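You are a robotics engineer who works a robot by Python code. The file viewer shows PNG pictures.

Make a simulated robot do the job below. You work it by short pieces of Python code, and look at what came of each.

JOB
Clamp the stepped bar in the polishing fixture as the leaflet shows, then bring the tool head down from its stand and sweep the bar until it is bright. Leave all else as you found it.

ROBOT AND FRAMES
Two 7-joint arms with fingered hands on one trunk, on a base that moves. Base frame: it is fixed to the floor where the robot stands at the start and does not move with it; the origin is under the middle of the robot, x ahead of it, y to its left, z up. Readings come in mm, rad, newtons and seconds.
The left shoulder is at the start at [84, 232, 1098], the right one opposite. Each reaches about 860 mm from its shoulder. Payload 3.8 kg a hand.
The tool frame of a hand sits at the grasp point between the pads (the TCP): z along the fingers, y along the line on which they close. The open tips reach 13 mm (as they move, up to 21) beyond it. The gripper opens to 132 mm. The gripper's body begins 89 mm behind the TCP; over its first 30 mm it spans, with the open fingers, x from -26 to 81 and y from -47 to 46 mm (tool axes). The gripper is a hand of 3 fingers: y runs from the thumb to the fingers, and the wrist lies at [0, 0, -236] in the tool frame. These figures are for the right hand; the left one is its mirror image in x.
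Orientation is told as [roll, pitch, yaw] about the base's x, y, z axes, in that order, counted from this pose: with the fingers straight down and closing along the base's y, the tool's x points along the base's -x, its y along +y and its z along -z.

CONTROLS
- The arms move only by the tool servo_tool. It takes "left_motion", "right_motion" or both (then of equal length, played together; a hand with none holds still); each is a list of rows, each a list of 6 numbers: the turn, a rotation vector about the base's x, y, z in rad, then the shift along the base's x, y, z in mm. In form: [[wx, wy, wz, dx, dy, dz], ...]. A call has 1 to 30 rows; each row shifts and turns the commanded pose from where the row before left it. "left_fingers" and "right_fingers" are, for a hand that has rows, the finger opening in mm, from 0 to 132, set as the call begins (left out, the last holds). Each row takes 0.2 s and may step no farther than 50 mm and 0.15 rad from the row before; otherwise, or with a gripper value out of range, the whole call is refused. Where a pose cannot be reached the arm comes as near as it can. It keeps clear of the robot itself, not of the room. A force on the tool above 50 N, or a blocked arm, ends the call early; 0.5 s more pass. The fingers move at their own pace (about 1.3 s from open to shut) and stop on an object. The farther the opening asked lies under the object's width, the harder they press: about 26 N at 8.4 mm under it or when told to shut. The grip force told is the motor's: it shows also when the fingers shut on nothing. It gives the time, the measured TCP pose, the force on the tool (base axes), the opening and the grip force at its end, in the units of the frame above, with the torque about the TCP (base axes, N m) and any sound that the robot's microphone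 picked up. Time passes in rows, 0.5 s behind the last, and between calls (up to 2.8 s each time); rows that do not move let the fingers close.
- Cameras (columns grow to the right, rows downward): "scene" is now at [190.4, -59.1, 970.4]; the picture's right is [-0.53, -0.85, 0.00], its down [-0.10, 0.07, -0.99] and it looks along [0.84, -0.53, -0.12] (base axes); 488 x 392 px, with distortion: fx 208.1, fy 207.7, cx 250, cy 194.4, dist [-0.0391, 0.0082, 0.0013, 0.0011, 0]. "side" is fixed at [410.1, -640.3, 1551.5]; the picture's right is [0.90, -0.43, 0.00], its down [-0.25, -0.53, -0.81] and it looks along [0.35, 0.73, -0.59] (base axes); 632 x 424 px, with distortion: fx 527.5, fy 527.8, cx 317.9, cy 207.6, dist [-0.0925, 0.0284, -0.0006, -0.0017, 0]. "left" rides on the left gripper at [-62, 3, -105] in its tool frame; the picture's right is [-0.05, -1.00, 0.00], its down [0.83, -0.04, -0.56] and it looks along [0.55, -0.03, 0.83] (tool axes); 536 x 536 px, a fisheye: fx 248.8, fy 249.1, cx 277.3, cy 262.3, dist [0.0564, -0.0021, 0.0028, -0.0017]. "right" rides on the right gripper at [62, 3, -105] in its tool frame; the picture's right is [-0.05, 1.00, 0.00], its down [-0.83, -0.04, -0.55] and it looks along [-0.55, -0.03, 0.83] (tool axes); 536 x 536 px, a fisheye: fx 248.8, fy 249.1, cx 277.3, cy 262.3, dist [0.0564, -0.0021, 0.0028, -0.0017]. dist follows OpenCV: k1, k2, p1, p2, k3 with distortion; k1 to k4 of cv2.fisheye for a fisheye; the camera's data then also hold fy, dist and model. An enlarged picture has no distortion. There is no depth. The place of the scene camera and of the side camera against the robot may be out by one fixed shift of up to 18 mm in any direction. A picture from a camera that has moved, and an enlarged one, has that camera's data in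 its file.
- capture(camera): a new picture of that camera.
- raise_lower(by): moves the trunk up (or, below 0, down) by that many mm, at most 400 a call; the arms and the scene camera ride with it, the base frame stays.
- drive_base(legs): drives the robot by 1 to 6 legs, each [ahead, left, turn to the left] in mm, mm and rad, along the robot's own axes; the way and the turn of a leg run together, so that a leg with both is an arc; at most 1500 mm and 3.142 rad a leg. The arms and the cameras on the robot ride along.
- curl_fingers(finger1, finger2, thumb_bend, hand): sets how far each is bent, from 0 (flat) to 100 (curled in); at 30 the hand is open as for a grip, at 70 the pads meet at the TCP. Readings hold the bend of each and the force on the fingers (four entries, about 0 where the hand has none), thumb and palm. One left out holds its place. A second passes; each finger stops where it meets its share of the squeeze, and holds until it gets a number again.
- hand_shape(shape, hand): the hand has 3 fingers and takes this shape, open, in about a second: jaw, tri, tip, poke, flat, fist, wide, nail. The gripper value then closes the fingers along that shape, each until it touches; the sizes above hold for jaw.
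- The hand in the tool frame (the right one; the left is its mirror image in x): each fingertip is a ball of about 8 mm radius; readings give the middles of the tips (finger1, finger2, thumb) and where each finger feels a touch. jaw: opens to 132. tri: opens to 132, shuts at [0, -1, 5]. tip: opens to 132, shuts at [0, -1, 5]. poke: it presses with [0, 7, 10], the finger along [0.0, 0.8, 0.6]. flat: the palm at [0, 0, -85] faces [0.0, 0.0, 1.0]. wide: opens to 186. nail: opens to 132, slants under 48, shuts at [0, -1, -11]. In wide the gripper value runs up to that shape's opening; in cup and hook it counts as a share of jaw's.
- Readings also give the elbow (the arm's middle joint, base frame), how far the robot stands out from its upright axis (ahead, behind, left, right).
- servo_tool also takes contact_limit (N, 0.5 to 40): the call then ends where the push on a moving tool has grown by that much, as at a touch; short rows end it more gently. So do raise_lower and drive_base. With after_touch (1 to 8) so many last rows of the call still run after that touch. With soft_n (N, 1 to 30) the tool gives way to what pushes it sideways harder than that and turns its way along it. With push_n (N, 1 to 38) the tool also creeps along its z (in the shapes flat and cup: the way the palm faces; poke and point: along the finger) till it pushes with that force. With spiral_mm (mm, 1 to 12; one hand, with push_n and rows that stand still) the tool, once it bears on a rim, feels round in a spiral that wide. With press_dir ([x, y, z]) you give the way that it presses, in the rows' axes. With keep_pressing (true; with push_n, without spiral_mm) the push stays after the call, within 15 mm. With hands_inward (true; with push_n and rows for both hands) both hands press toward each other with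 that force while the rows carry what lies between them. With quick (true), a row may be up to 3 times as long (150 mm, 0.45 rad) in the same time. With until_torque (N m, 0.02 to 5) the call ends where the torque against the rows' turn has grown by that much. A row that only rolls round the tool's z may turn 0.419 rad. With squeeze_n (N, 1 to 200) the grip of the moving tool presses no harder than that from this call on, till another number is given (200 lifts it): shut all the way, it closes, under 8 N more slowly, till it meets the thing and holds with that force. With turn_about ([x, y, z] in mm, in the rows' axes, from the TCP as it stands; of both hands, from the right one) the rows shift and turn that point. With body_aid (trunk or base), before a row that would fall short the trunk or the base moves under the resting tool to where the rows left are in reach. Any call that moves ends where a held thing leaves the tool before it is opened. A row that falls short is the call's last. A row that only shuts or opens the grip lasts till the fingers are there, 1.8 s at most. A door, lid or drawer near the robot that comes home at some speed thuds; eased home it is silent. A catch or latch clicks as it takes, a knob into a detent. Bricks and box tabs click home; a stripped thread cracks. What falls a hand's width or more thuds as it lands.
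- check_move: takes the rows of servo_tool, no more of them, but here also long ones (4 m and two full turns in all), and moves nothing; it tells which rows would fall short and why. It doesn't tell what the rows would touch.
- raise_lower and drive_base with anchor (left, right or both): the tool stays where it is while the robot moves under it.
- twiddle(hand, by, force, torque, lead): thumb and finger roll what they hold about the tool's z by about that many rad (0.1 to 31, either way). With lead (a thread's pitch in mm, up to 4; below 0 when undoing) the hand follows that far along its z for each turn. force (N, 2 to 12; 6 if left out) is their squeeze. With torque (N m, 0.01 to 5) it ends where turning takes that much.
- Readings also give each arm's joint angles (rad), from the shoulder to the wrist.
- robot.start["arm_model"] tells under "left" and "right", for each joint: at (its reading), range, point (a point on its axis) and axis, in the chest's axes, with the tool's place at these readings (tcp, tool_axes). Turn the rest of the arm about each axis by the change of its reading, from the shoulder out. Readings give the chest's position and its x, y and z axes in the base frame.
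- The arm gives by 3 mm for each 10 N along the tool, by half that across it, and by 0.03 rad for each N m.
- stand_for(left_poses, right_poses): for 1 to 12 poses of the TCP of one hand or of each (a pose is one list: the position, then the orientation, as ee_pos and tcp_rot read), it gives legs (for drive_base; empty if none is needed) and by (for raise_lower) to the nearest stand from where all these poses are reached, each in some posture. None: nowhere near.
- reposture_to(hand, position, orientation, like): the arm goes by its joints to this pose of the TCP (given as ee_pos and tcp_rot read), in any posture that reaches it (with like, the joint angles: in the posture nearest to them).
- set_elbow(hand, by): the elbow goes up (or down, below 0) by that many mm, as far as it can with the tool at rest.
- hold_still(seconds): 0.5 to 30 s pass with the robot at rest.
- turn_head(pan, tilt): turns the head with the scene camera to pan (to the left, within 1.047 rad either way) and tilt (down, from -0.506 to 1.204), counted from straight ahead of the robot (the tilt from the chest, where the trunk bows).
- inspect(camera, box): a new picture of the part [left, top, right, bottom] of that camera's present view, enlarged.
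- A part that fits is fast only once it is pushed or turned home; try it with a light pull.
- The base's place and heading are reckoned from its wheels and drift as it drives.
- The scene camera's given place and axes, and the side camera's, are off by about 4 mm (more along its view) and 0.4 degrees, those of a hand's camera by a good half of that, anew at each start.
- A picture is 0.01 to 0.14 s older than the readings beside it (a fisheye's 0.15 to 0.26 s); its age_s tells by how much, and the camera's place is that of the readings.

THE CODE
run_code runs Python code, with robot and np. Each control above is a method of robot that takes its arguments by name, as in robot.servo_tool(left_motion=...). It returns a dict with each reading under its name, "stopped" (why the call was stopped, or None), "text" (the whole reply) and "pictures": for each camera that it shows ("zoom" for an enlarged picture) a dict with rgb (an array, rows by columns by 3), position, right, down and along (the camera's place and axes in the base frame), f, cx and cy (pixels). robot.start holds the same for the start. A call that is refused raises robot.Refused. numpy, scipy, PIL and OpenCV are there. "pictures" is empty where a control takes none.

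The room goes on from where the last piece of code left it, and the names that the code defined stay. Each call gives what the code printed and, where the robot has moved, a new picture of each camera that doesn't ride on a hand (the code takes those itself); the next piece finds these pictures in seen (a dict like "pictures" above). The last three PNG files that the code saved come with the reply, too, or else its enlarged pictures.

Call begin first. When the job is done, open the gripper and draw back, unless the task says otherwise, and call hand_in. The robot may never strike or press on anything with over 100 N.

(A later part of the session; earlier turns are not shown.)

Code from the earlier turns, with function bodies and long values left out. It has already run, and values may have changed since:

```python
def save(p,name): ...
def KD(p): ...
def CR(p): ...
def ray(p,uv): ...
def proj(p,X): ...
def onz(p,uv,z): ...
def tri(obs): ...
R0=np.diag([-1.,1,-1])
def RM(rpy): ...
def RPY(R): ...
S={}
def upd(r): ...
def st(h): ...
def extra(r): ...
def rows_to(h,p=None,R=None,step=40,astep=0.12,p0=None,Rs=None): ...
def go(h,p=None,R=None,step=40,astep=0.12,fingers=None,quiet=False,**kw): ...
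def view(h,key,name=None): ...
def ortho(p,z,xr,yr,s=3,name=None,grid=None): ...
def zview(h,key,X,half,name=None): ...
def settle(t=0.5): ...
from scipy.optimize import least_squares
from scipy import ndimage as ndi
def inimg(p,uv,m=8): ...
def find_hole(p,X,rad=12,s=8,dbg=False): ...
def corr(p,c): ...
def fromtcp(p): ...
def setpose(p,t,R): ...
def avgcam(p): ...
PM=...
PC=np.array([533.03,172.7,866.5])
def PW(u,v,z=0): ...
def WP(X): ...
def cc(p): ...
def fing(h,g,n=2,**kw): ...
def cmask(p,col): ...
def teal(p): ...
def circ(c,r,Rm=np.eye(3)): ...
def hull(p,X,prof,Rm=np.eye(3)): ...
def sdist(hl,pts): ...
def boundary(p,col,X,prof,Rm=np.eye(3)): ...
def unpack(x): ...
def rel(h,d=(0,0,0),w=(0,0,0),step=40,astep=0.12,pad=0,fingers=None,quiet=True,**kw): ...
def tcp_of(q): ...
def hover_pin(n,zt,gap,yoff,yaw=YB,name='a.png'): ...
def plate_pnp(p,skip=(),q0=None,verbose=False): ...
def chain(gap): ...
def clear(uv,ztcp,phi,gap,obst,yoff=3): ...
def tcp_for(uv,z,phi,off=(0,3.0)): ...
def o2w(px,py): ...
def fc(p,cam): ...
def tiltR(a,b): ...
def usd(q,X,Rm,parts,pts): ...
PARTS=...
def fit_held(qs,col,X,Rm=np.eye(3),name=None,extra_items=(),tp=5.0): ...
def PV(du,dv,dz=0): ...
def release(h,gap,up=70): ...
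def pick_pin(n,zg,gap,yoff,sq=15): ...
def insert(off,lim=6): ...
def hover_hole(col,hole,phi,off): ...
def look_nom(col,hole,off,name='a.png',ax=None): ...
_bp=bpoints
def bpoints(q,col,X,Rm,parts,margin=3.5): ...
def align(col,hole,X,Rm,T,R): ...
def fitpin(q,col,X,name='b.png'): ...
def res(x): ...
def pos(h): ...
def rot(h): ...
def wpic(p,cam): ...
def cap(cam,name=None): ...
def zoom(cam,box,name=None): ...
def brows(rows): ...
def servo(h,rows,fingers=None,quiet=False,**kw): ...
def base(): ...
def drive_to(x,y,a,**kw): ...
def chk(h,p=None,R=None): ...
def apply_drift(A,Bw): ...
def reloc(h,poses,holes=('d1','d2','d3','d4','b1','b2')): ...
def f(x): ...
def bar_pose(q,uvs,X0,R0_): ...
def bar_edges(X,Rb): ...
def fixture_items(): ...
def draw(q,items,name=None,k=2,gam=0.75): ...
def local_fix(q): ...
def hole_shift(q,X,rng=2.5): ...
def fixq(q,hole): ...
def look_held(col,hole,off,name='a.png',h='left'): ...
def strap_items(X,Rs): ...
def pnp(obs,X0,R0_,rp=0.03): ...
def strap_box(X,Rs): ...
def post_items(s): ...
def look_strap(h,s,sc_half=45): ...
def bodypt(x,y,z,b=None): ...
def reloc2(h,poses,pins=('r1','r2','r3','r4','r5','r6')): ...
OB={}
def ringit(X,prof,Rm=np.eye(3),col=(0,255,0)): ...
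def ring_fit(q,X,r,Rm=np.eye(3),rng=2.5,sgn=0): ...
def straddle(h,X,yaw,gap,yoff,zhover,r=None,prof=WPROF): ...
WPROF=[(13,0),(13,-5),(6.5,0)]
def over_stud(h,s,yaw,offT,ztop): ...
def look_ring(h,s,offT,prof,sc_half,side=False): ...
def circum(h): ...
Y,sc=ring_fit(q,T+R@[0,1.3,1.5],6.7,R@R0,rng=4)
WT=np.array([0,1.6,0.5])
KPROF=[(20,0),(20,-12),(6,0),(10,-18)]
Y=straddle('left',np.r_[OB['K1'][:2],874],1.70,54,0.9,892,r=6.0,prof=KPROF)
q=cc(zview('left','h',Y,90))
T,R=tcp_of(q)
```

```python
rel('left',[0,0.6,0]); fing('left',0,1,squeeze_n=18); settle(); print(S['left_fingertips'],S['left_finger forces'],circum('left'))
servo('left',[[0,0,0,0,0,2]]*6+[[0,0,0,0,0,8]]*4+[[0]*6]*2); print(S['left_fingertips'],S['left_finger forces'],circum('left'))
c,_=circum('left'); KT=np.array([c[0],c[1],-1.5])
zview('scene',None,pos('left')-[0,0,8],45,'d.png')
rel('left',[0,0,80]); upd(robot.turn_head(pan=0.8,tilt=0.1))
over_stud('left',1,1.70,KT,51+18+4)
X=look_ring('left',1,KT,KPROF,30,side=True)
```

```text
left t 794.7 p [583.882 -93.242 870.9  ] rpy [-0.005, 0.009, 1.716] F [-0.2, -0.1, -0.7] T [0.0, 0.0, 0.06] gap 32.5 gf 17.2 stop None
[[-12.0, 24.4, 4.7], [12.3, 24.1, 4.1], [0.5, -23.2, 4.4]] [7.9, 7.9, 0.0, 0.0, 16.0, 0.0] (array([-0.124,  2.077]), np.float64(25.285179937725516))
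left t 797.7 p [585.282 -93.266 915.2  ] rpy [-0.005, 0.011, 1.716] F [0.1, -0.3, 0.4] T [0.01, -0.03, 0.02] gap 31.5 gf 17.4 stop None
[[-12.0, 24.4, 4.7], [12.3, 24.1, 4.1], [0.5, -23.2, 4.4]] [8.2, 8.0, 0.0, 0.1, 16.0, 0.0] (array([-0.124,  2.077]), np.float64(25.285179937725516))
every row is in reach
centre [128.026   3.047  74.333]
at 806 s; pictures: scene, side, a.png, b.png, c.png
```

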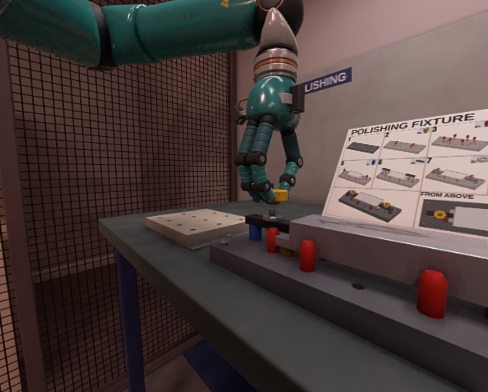

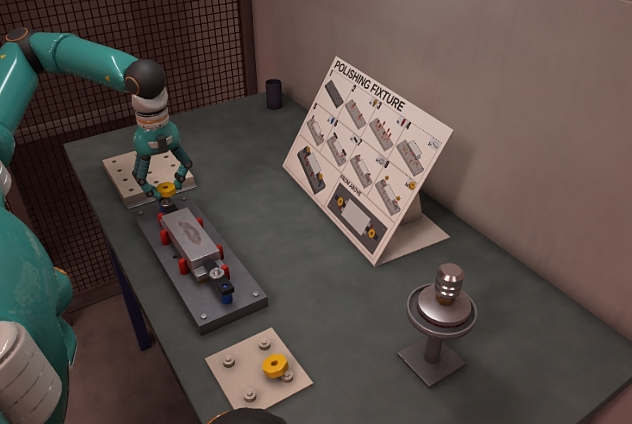

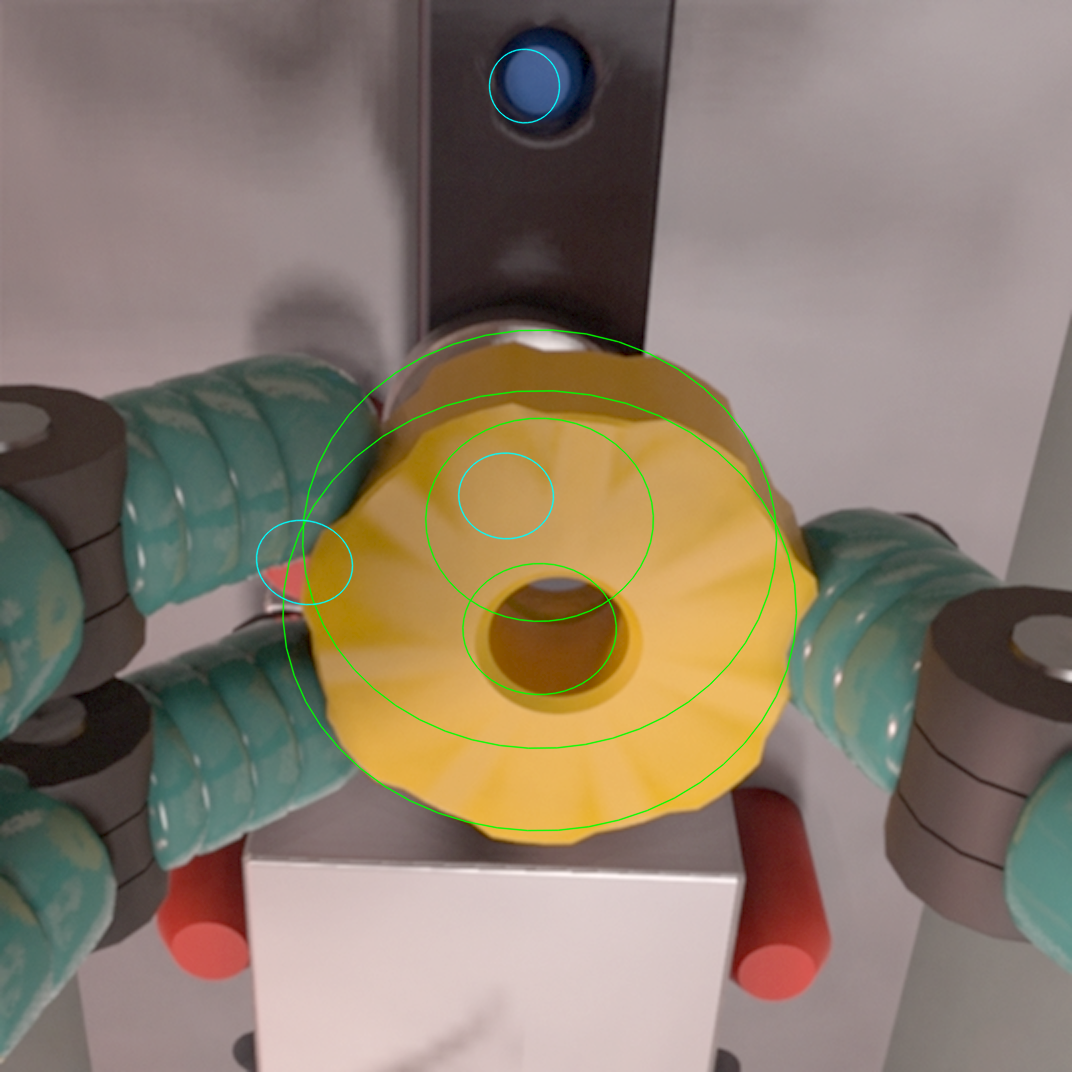

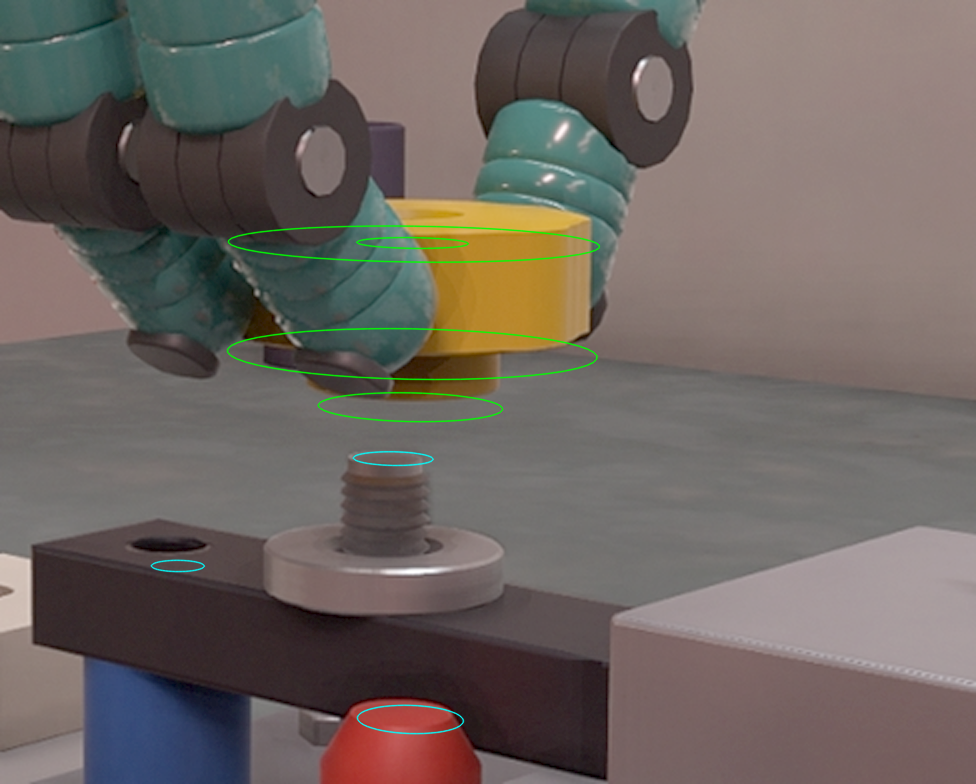

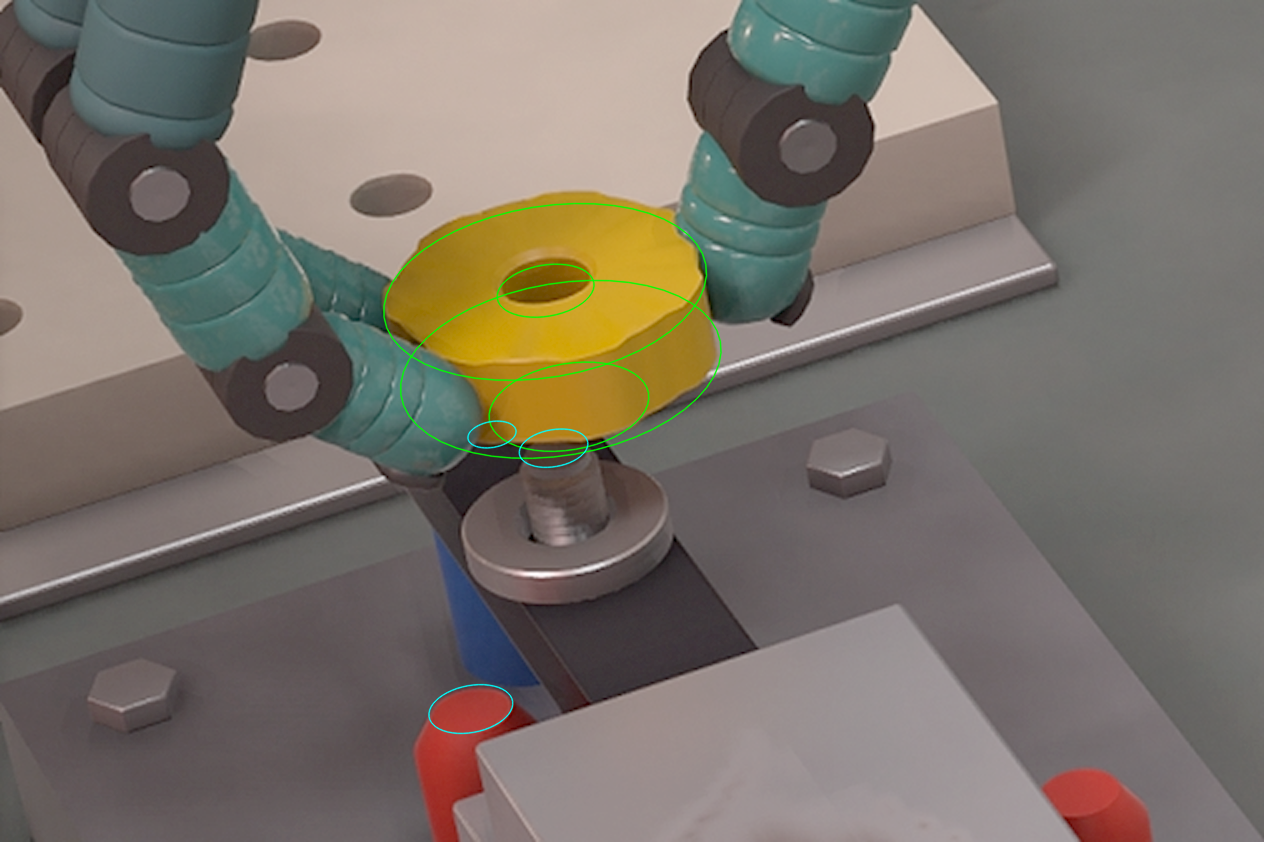

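```python
PARTS['K']=[[(19.4,5),(19.4,18)],[(10,0),(10,5)]]
_cm=cmask
def cmask(p,col): return _cm(p,'G' if col=='K' else col)
def shiftq(q,d): q=dict(q); q['cx']=q['cx']+d[0]; q['cy']=q['cy']+d[1]; return q
def fix_red(q,n):
    X=PW(*PM[n]); parts=[PARTS['R'][0]]; b,s=_bp(q,'R',X,np.eye(3),parts,3.0)
    top=proj(q,X+[0,0,30]); b=b[np.linalg.norm(b-top,axis=1)<13*s]
    if len(b)<15: print('   no red'); return q
    def g(x):
        r=usd(q,X,np.eye(3),parts,b-x)/s+0.2; k=np.where(r>0,0.5,0.15); return np.sign(r)*k*np.sqrt(np.log1p((r/k)**2))
    x=least_squares(g,np.zeros(2)).x; print('   red fix mm',x/s); return shiftq(q,x)
def fix_blue(q,s_):
    X=PW(s_*160,0,34.3); s=q['f']/((X-q['position'])@CR(q)[:,2]); c=proj(q,X); a=np.asarray(q['rgb']).astype(float)
    yy,xx=np.mgrid[:a.shape[0],:a.shape[1]]; roi=np.hypot(xx-c[0],yy-c[1])<6.5*s; m=cmask(q,'B')&roi
    if m.sum()<20: print('   no blue'); return q
    th=0.72*np.percentile(a[...,2][m],90); m&=a[...,2]>th; cc_=np.array(ndi.center_of_mass(m))[::-1]; print('   blue fix mm',(cc_-c)/s); return shiftq(q,cc_-c)
def look_knob(h,s,offB,sc_half,side=True):
    settle(); qh=fix_blue(cc(zview(h,'h',pos(h)+[0,0,-12],105)),s); T,R=tcp_of(qh); X0=T+R@offB; n='r1' if s>0 else 'r6'
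    qs=[qh,fix_red(fc(zview('scene','sc',X0-[0,0,8],sc_half),'scene'),n)]
    if side: qs.append(fix_red(fc(zview('side','sd',X0-[0,0,8],30),'side'),n))
    X,Rm,e,nb=fit_held(qs,'K',X0,name='a.png',extra_items=[(circ(PW(s*128,0,51),4.3),(0,255,255))])
    print('hub',WP(X),'axis',Rm[:,2],round(e,2),nb,'in tool',R.T@(X-T)); return X,Rm,T,R
X,Rm,T,R=look_knob('left',1,np.array([-0.2,0.8,14]),34)
```

```text
blue fix mm [ 1.244 -0.702]
   red fix mm [-1.052 -0.996]
   red fix mm [-0.223  0.228]
hub [127.626   3.684  58.683] axis [-0.04  -0.035  0.999] 0.47 [307, 137, 202] in tool [ 0.367  1.447 14.148]
at 807 s; pictures: scene, side, a.png
```

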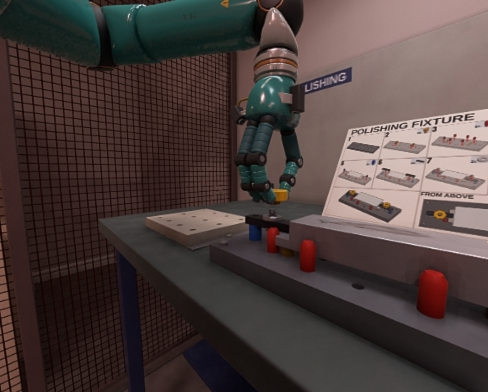

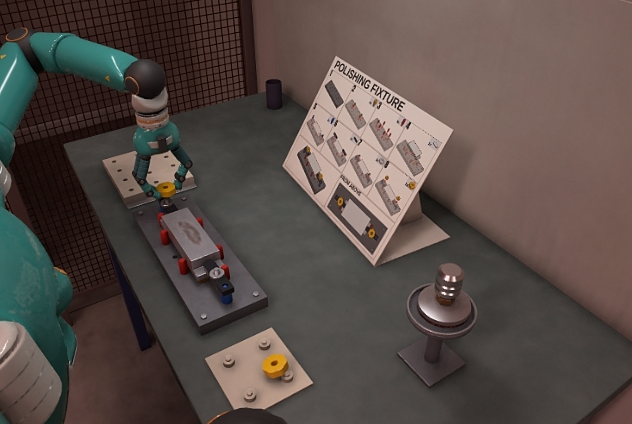

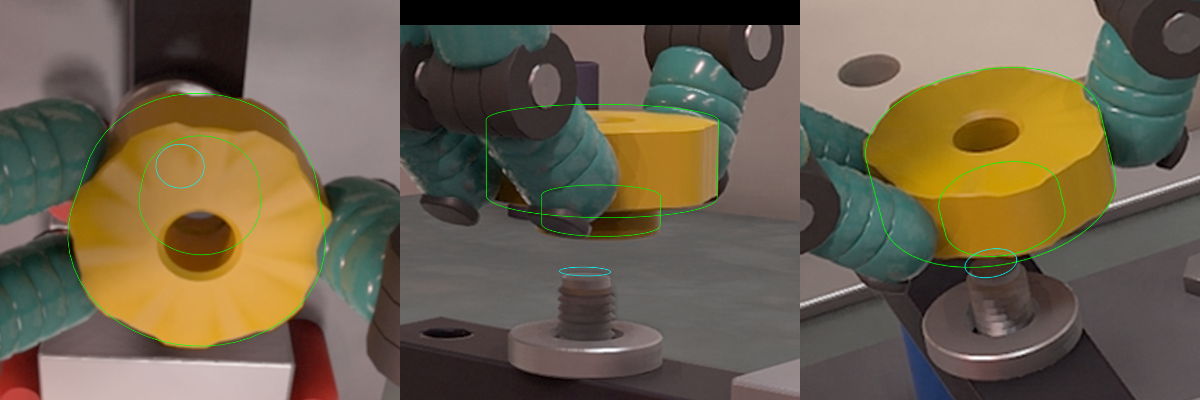

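```python
PARTS['K']=[[(19.4,5),(19.4,17)],[(10,0),(10,5)]]
rel('left',PV(0.2,-3.4,-5),step=3)
X,Rm,T,R=look_knob('left',1,np.array([0,0.8,13.5]),34)
X=look_ring('left',1,R.T@(X+17*Rm[:,2]-T),[(19.4,0),(19.4,-12),(6,0),(10,-17)],30,side=True)
```

```text
blue fix mm [-0.003 -0.15 ]
   red fix mm [-1.021 -0.956]
   red fix mm [-0.227  0.263]
hub [127.49   -0.054  53.502] axis [-0.066 -0.055  0.996] 0.56 [309, 147, 204] in tool [-0.3    0.141 14.024]
centre [126.595  -1.243  70.539]
at 809 s; pictures: scene, side, a.png, b.png, c.png
```

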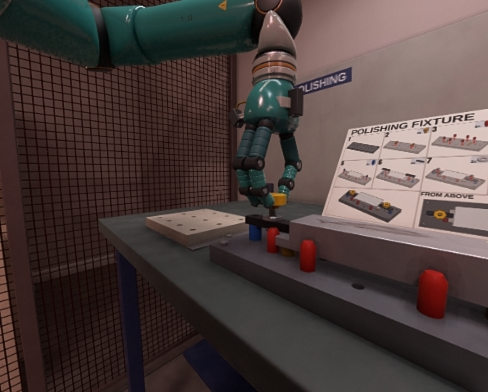

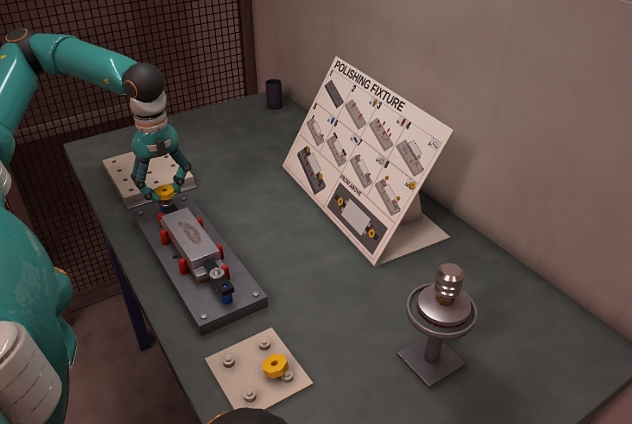

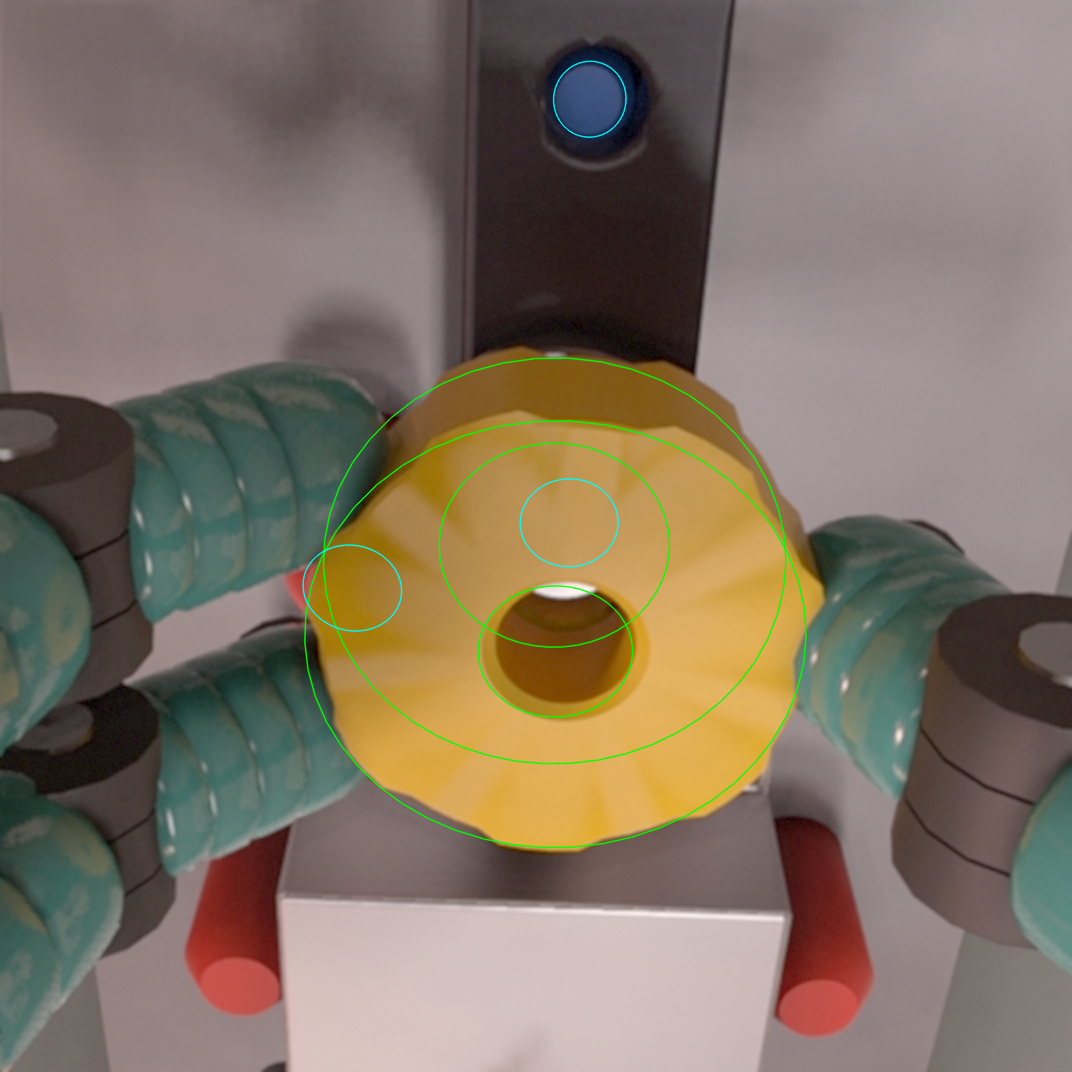

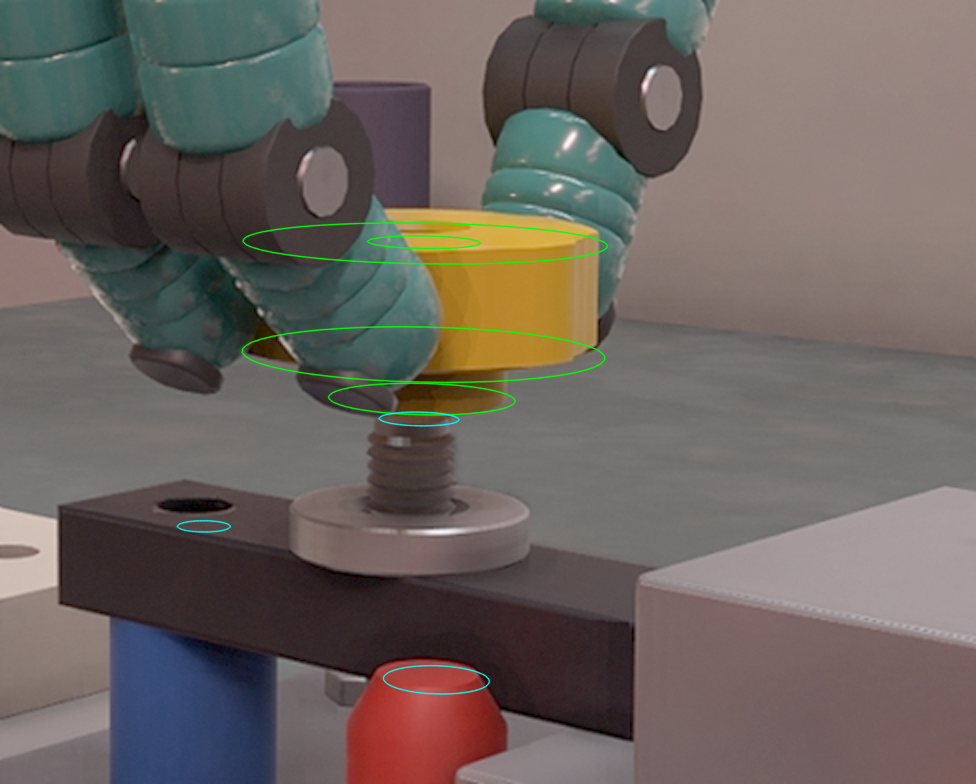

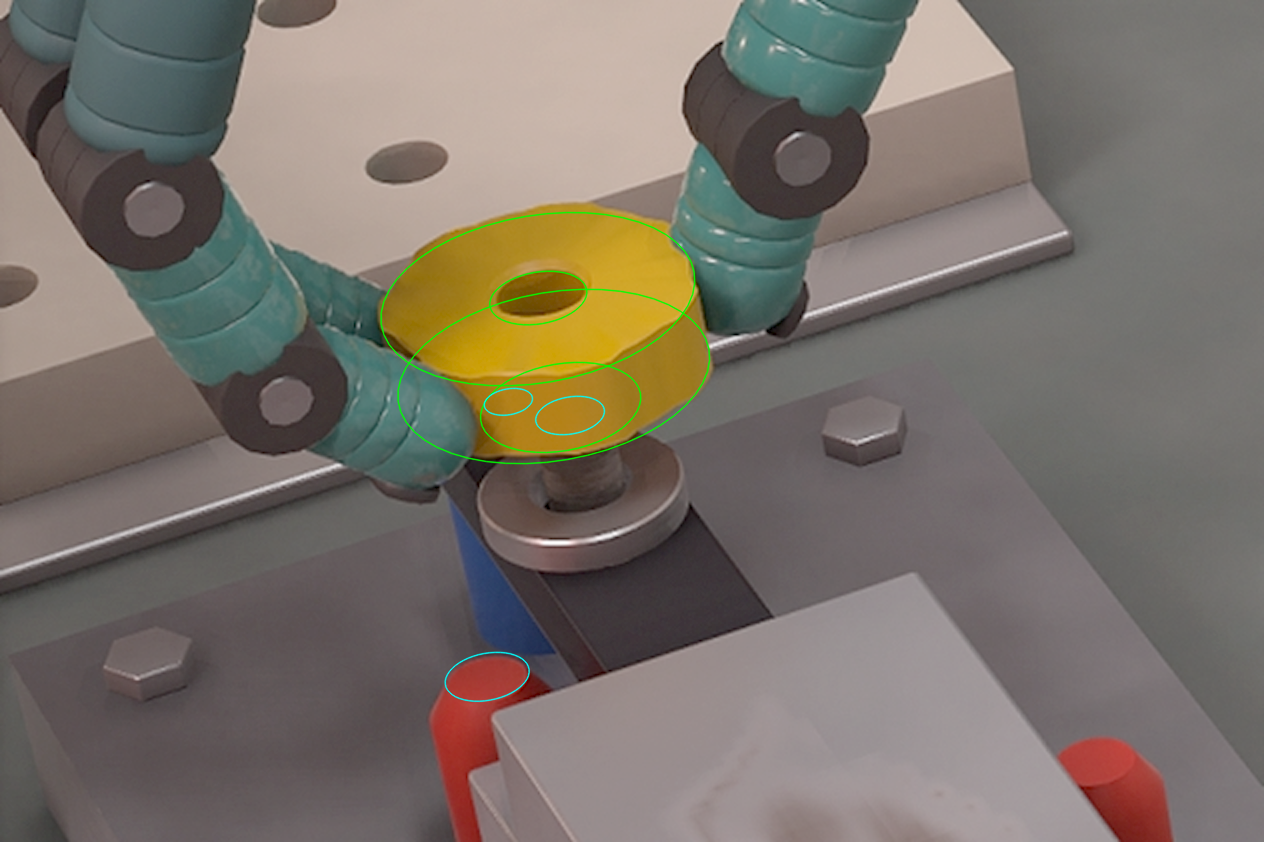

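```python
rel('left',PV(0.3,0.3,0))
z0=pos('left')[2]
r=servo('left',[[0,0,0,0,0,-0.8]]*14,contact_limit=4); print(S['left_joint angles'],[l for l in r['text'].split('\n') if 'allow' in l])
KT=np.array([0,0.2,-4.3]); KP=[(19.4,0),(19.4,-13),(6,0),(10,-18)]
X=look_ring('left',1,KT,KP,30,side=False)
```

```text
left t 811.7 p [518.754 299.74  929.7  ] rpy [0.0, -0.008, 1.719] F [1.1, 1.0, 1.3] T [-0.03, 0.01, -0.04] gap 31.6 gf 18.1 stop stopped in row 12 (left hand): the force on the tool changed by as much as was asked; the commanded pose now lies on the row's line, as far along as the tool got
[2.128, 1.597, -1.48, 2.229, -1.292, 1.478, 1.1] ["left joints allow a turn about the tool's z of: [4.014, -1.92]"]
centre [127.887   1.187  67.475]
at 812 s; pictures: scene, side, a.png, b.png
```

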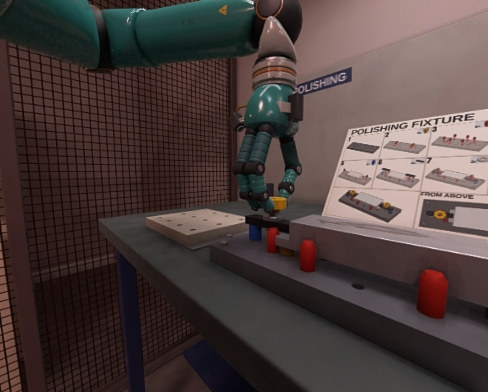

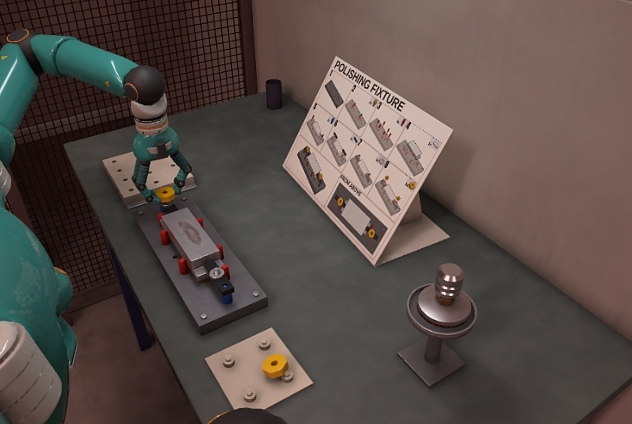

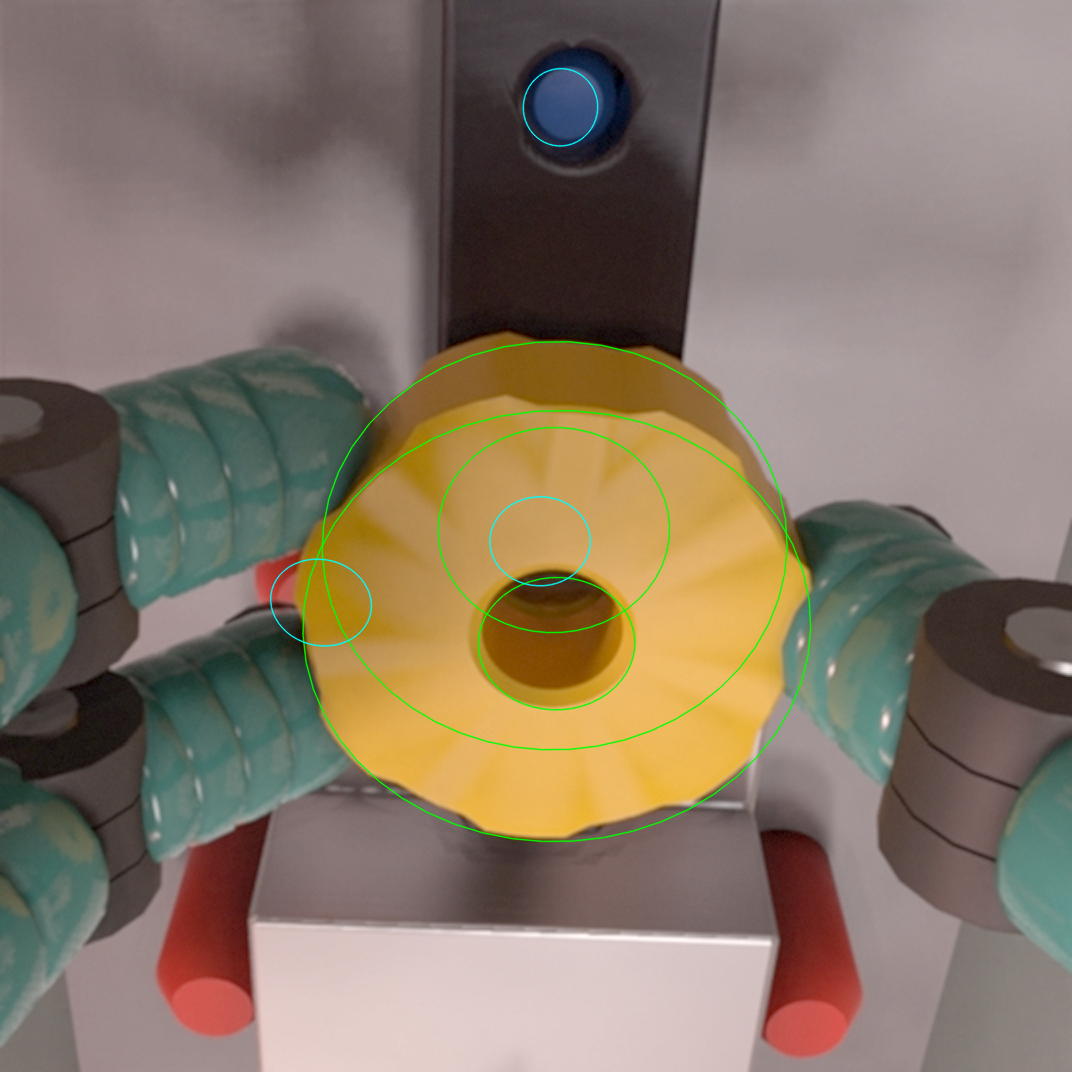

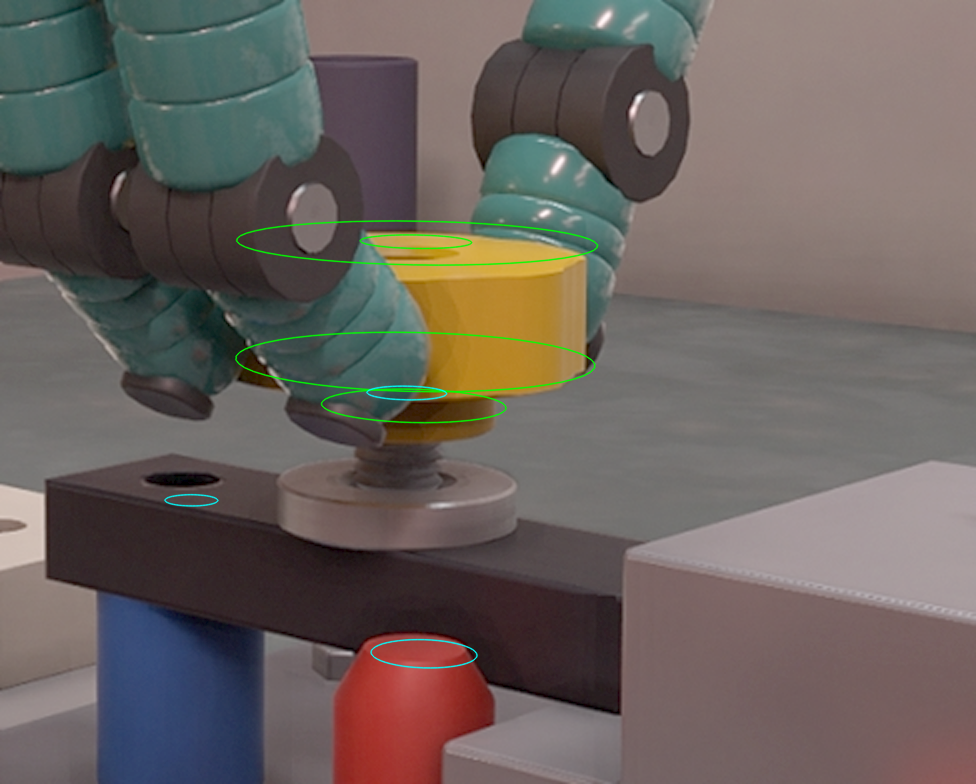

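```python
def show(h): print('  z %.1f'%(pos(h)[2]-PC[2]),'uv',WP(pos(h))[:2],'yaw %.2f'%RPY(rot(h))[2],'j7',S[h+'_joint angles'][6],'F',S[h+'_ft_force'],'T',S[h+'_wrist_torque'],'gap',S[h+'_finger_gap'],S['stopped'])
show('left')
for i in range(3):
    r=servo('left',[[0,0,-0.2,0,0,0]]*6,push_n=3,until_torque=0.25,quiet=True); show('left')
    if r['stopped']: break
zview('scene',None,PW(128,0,48),28,'a.png');
```

```text
z 63.2 uv [127.822   2.147] yaw 1.70 j7 1.1 F [0.7, 0.2, 1.1] T [-0.01, -0.04, -0.02] gap 31.6 None
  z 61.3 uv [127.173   1.749] yaw 0.50 j7 -0.091 F [-1.1, -0.8, 2.8] T [0.01, 0.01, 0.04] gap 31.5 None
  z 61.3 uv [126.655   0.46 ] yaw -0.70 j7 -1.283 F [-3.4, -0.8, 4.3] T [0.02, 0.01, 0.05] gap 31.4 None
  z 61.9 uv [128.596  -0.367] yaw -1.91 j7 -2.484 F [-4.3, 0.2, 0.7] T [0.04, 0.05, 0.03] gap 31.4 None
at 817 s; pictures: scene, side, a.png
```

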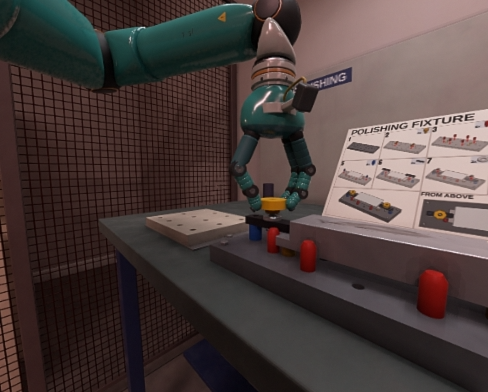

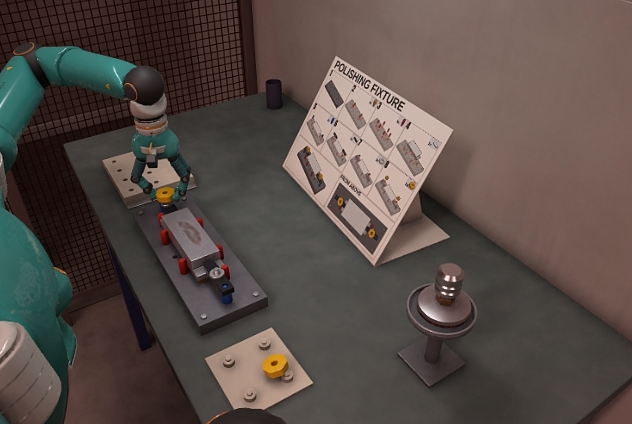

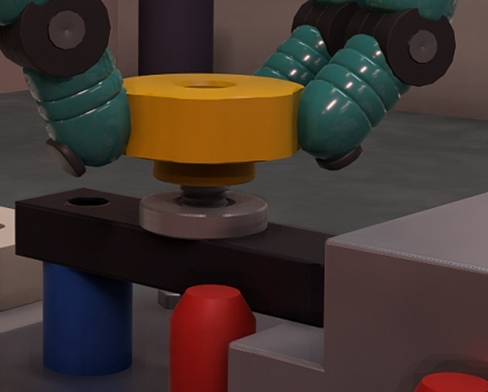

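```python
def spin(h,a,step=0.4,**kw):
    n=int(np.ceil(abs(a)/step-1e-9)); 
    ax=-rot(h)[:,2] if step>0.15 else np.array([0,0,1.])
    return servo(h,[list(np.r_[ax*a/n,0,0,0])]*n,quiet=True,**kw)
rel('left',[0,0,0.8]); fing('left',48,4,quiet=True); show('left')
zview('scene',None,PW(128,0,48),28,'a.png')
rel('left',[-0.6,0,1.5])
spin('left',5.2); show('left')
fing('left',0,1,squeeze_n=18,quiet=True); settle(); show('left'); print(S['left_finger forces'],circum('left'))
for i in range(2):
    r=spin('left',-2.6,0.22,push_n=2,until_torque=0.25); show('left')
    if r['stopped']: break
zview('scene',None,PW(128,0,48),28,'b.png');
```

```text
z 62.0 uv [128.482  -0.283] yaw -1.91 j7 -2.482 F [-0.2, 0.8, 0.3] T [-0.01, 0.04, -0.01] gap 48.6 None
  z 63.4 uv [127.676  -0.3  ] yaw -2.97 j7 2.712 F [0.1, 0.5, 0.2] T [0.0, -0.04, -0.03] gap 48.5 None
  z 62.9 uv [127.534  -0.018] yaw -2.98 j7 2.71 F [0.6, -0.2, -0.7] T [-0.01, 0.02, -0.02] gap 33.4 None
[6.3, 4.8, 0.0, 0.0, 11.1, 0.0] (array([-1.202,  0.647]), np.float64(24.956717296114014))
  z 62.3 uv [127.903  -0.469] yaw 0.70 j7 0.122 F [-1.5, -2.3, 2.4] T [0.02, 0.05, -0.01] gap 32.6 None
  z 60.9 uv [129.117   0.215] yaw -1.90 j7 -2.464 F [-0.7, 0.9, 1.9] T [0.0, 0.0, 0.05] gap 32.6 None
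at 831 s; pictures: scene, side, a.png, b.png
```

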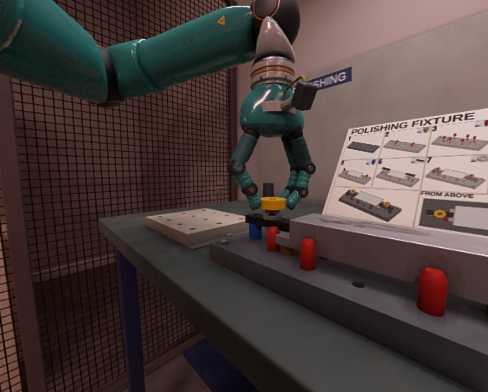

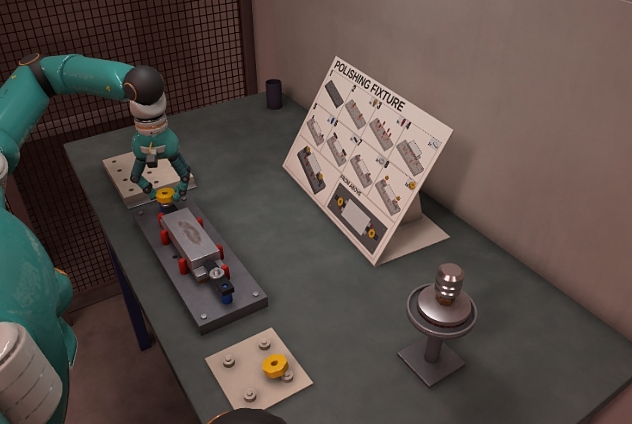

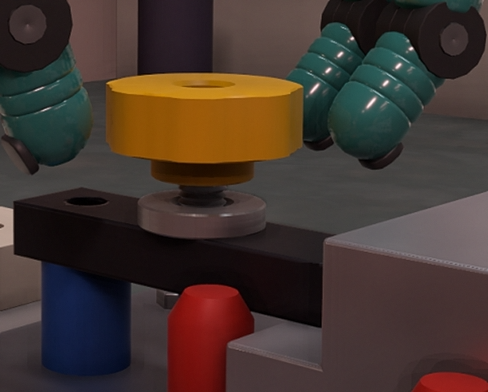

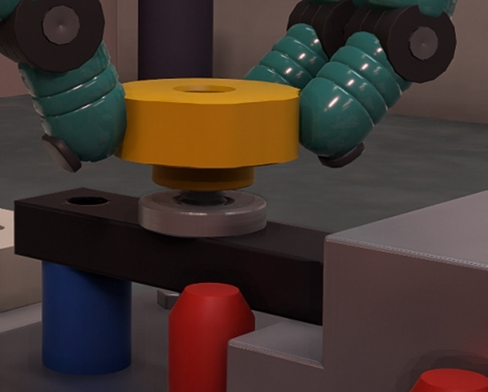

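```python
def stroke(h,s,j_hi=2.7,turn=5.2,lim=0.25,sq=18,zgrip=None):
    rel(h,[0,0,0.5]); fing(h,48,4,quiet=True)
    j=S[h+'_joint angles'][6]; a=(j_hi-j) if h=='left' else (j+j_hi)
    spin(h,a); settle(); T,R=tcp_of(cc(view(h,'h'))); d=PW(s*128,0,zgrip or T[2]-PC[2])-T
    w=np.cross(-R[:,2],[0,0,1.])
    if np.linalg.norm(d)>0.9 or np.linalg.norm(w)>0.008: rel(h,d*0.8,w)
    fing(h,0,1,squeeze_n=sq,quiet=True); settle(); show(h)
    for i in range(2):
        r=spin(h,-turn/2,0.2,push_n=2,until_torque=lim); show(h)
        if r['stopped']: return True
    return False
for k in range(4):
    if stroke('left',1,zgrip=max(62-1.25*k,59)): break
zview('scene',None,PW(128,0,48),28,'b.png');
```

```text
z 60.8 uv [128.622   0.142] yaw -3.02 j7 2.686 F [0.2, 0.1, 0.0] T [0.0, -0.01, 0.0] gap 32.9 None
  z 59.8 uv [125.991   0.16 ] yaw 0.66 j7 0.106 F [-0.3, 0.2, 2.4] T [0.01, 0.02, 0.0] gap 32.8 None
  z 59.4 uv [127.644   0.605] yaw -1.94 j7 -2.477 F [1.2, 1.8, 2.2] T [0.02, -0.06, 0.05] gap 32.3 None
  z 59.6 uv [128.741  -1.356] yaw -3.04 j7 2.69 F [-1.3, 0.9, 0.6] T [-0.01, 0.01, 0.06] gap 31.6 None
  z 58.2 uv [127.935   2.063] yaw 0.64 j7 0.105 F [5.5, 0.4, 1.7] T [-0.01, -0.01, 0.07] gap 31.8 None
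  z 57.2 uv [126.137  -0.829] yaw -1.96 j7 -2.471 F [-0.3, -2.1, 2.9] T [-0.01, -0.02, 0.05] gap 32.0 None
  z 58.1 uv [128.683  -0.961] yaw -3.08 j7 2.651 F [-0.8, -0.4, -0.3] T [0.0, -0.01, 0.02] gap 31.6 None
  z 57.7 uv [127.953   1.257] yaw 0.60 j7 0.063 F [5.5, -1.3, 2.4] T [-0.04, -0.02, 0.05] gap 32.2 None
  z 56.2 uv [127.51   -1.234] yaw -1.99 j7 -2.513 F [0.3, -2.2, 2.6] T [0.0, 0.02, -0.01] gap 32.0 None
  z 58.3 uv [128.962  -0.111] yaw -3.06 j7 2.672 F [-0.1, 0.4, 0.6] T [0.01, -0.01, -0.05] gap 32.0 None
  z 58.2 uv [128.293   1.004] yaw 1.43 j7 0.885 F [0.1, 0.6, 0.7] T [-0.03, 0.0, 0.06] gap 32.0 stopped in row 10 (left hand): the torque grew by the amount asked; the commanded pose is now the measured one
at 885 s; pictures: scene, side, b.png
```

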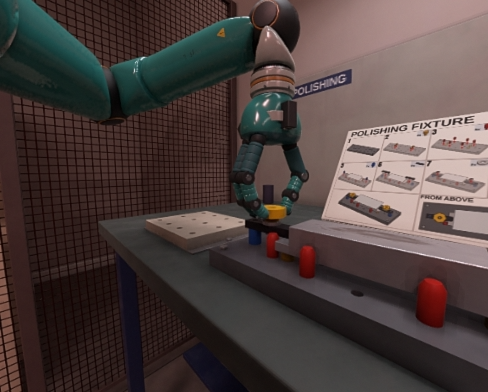

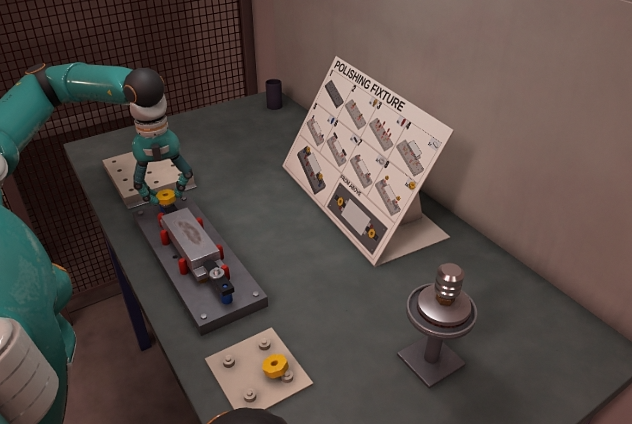

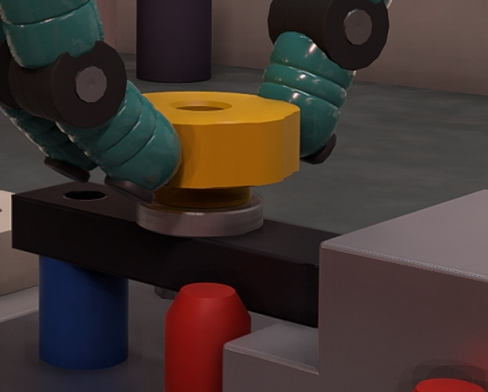

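```python
fing('left',0,1,squeeze_n=200,quiet=True); settle(); print(S['left_grasp_force'],S['left_finger forces'])
qa=zview('left','ka',pos('left'),90,'a.png')
for i in range(12):
    r=servo('left',[[0,0,-0.05,0,0,0]]+[[0]*6]*2,quiet=True); show('left')
    if S['left_wrist_torque'][2]>0.8 or r['stopped']: break
qb=zview('left','kb',pos('left'),90,'b.png'); print(S['left_finger forces'],S['left_fingertips'])
```

```text
26.2 [12.0, 13.6, 0.1, 0.1, 24.1, 0.1]
  z 58.1 uv [128.052   1.271] yaw 1.38 j7 0.838 F [0.6, -0.8, -1.3] T [-0.03, 0.06, 0.23] gap 32.0 None
  z 58.1 uv [128.066   1.172] yaw 1.34 j7 0.794 F [2.3, -1.7, -0.3] T [-0.02, 0.02, 0.27] gap 32.0 None
  z 58.1 uv [128.066   1.172] yaw 1.28 j7 0.742 F [2.8, -2.4, 0.3] T [0.01, 0.07, 0.27] gap 32.0 None
  z 58.1 uv [127.883   1.044] yaw 1.24 j7 0.7 F [3.5, -0.9, 1.2] T [0.03, 0.08, 0.28] gap 32.0 None
  z 58.1 uv [127.868   1.143] yaw 1.19 j7 0.648 F [1.0, -0.9, -0.5] T [0.0, 0.03, 0.3] gap 32.0 None
  z 58.1 uv [127.868   1.143] yaw 1.14 j7 0.593 F [2.4, -2.6, 0.8] T [-0.03, 0.04, 0.32] gap 32.0 None
  z 58.3 uv [127.755   1.228] yaw 1.09 j7 0.552 F [1.0, -1.0, 0.2] T [0.01, 0.05, 0.32] gap 32.0 None
  z 58.3 uv [127.769   1.129] yaw 1.04 j7 0.499 F [1.8, -2.3, -0.1] T [-0.01, 0.05, 0.35] gap 32.0 None
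  z 58.3 uv [127.769   1.129] yaw 0.99 j7 0.449 F [0.9, -3.4, 0.3] T [0.0, 0.02, 0.32] gap 32.0 None
  z 57.2 uv [127.909   1.554] yaw 0.94 j7 0.398 F [2.1, -3.1, 0.7] T [0.02, 0.04, 0.39] gap 32.0 None
  z 57.2 uv [127.909   1.554] yaw 0.89 j7 0.349 F [1.7, -2.7, -0.2] T [-0.03, 0.04, 0.38] gap 32.0 None
  z 57.2 uv [127.825   1.44 ] yaw 0.84 j7 0.304 F [1.4, -4.3, -0.1] T [-0.02, 0.02, 0.39] gap 32.0 None
[9.6, 16.2, 0.0, 0.0, 25.0, 0.0] [[-13.0, 21.7, 5.4], [12.0, 22.3, 5.3], [0.0, -24.0, 3.2]]
at 895 s; pictures: scene, side, a.png, b.png
```

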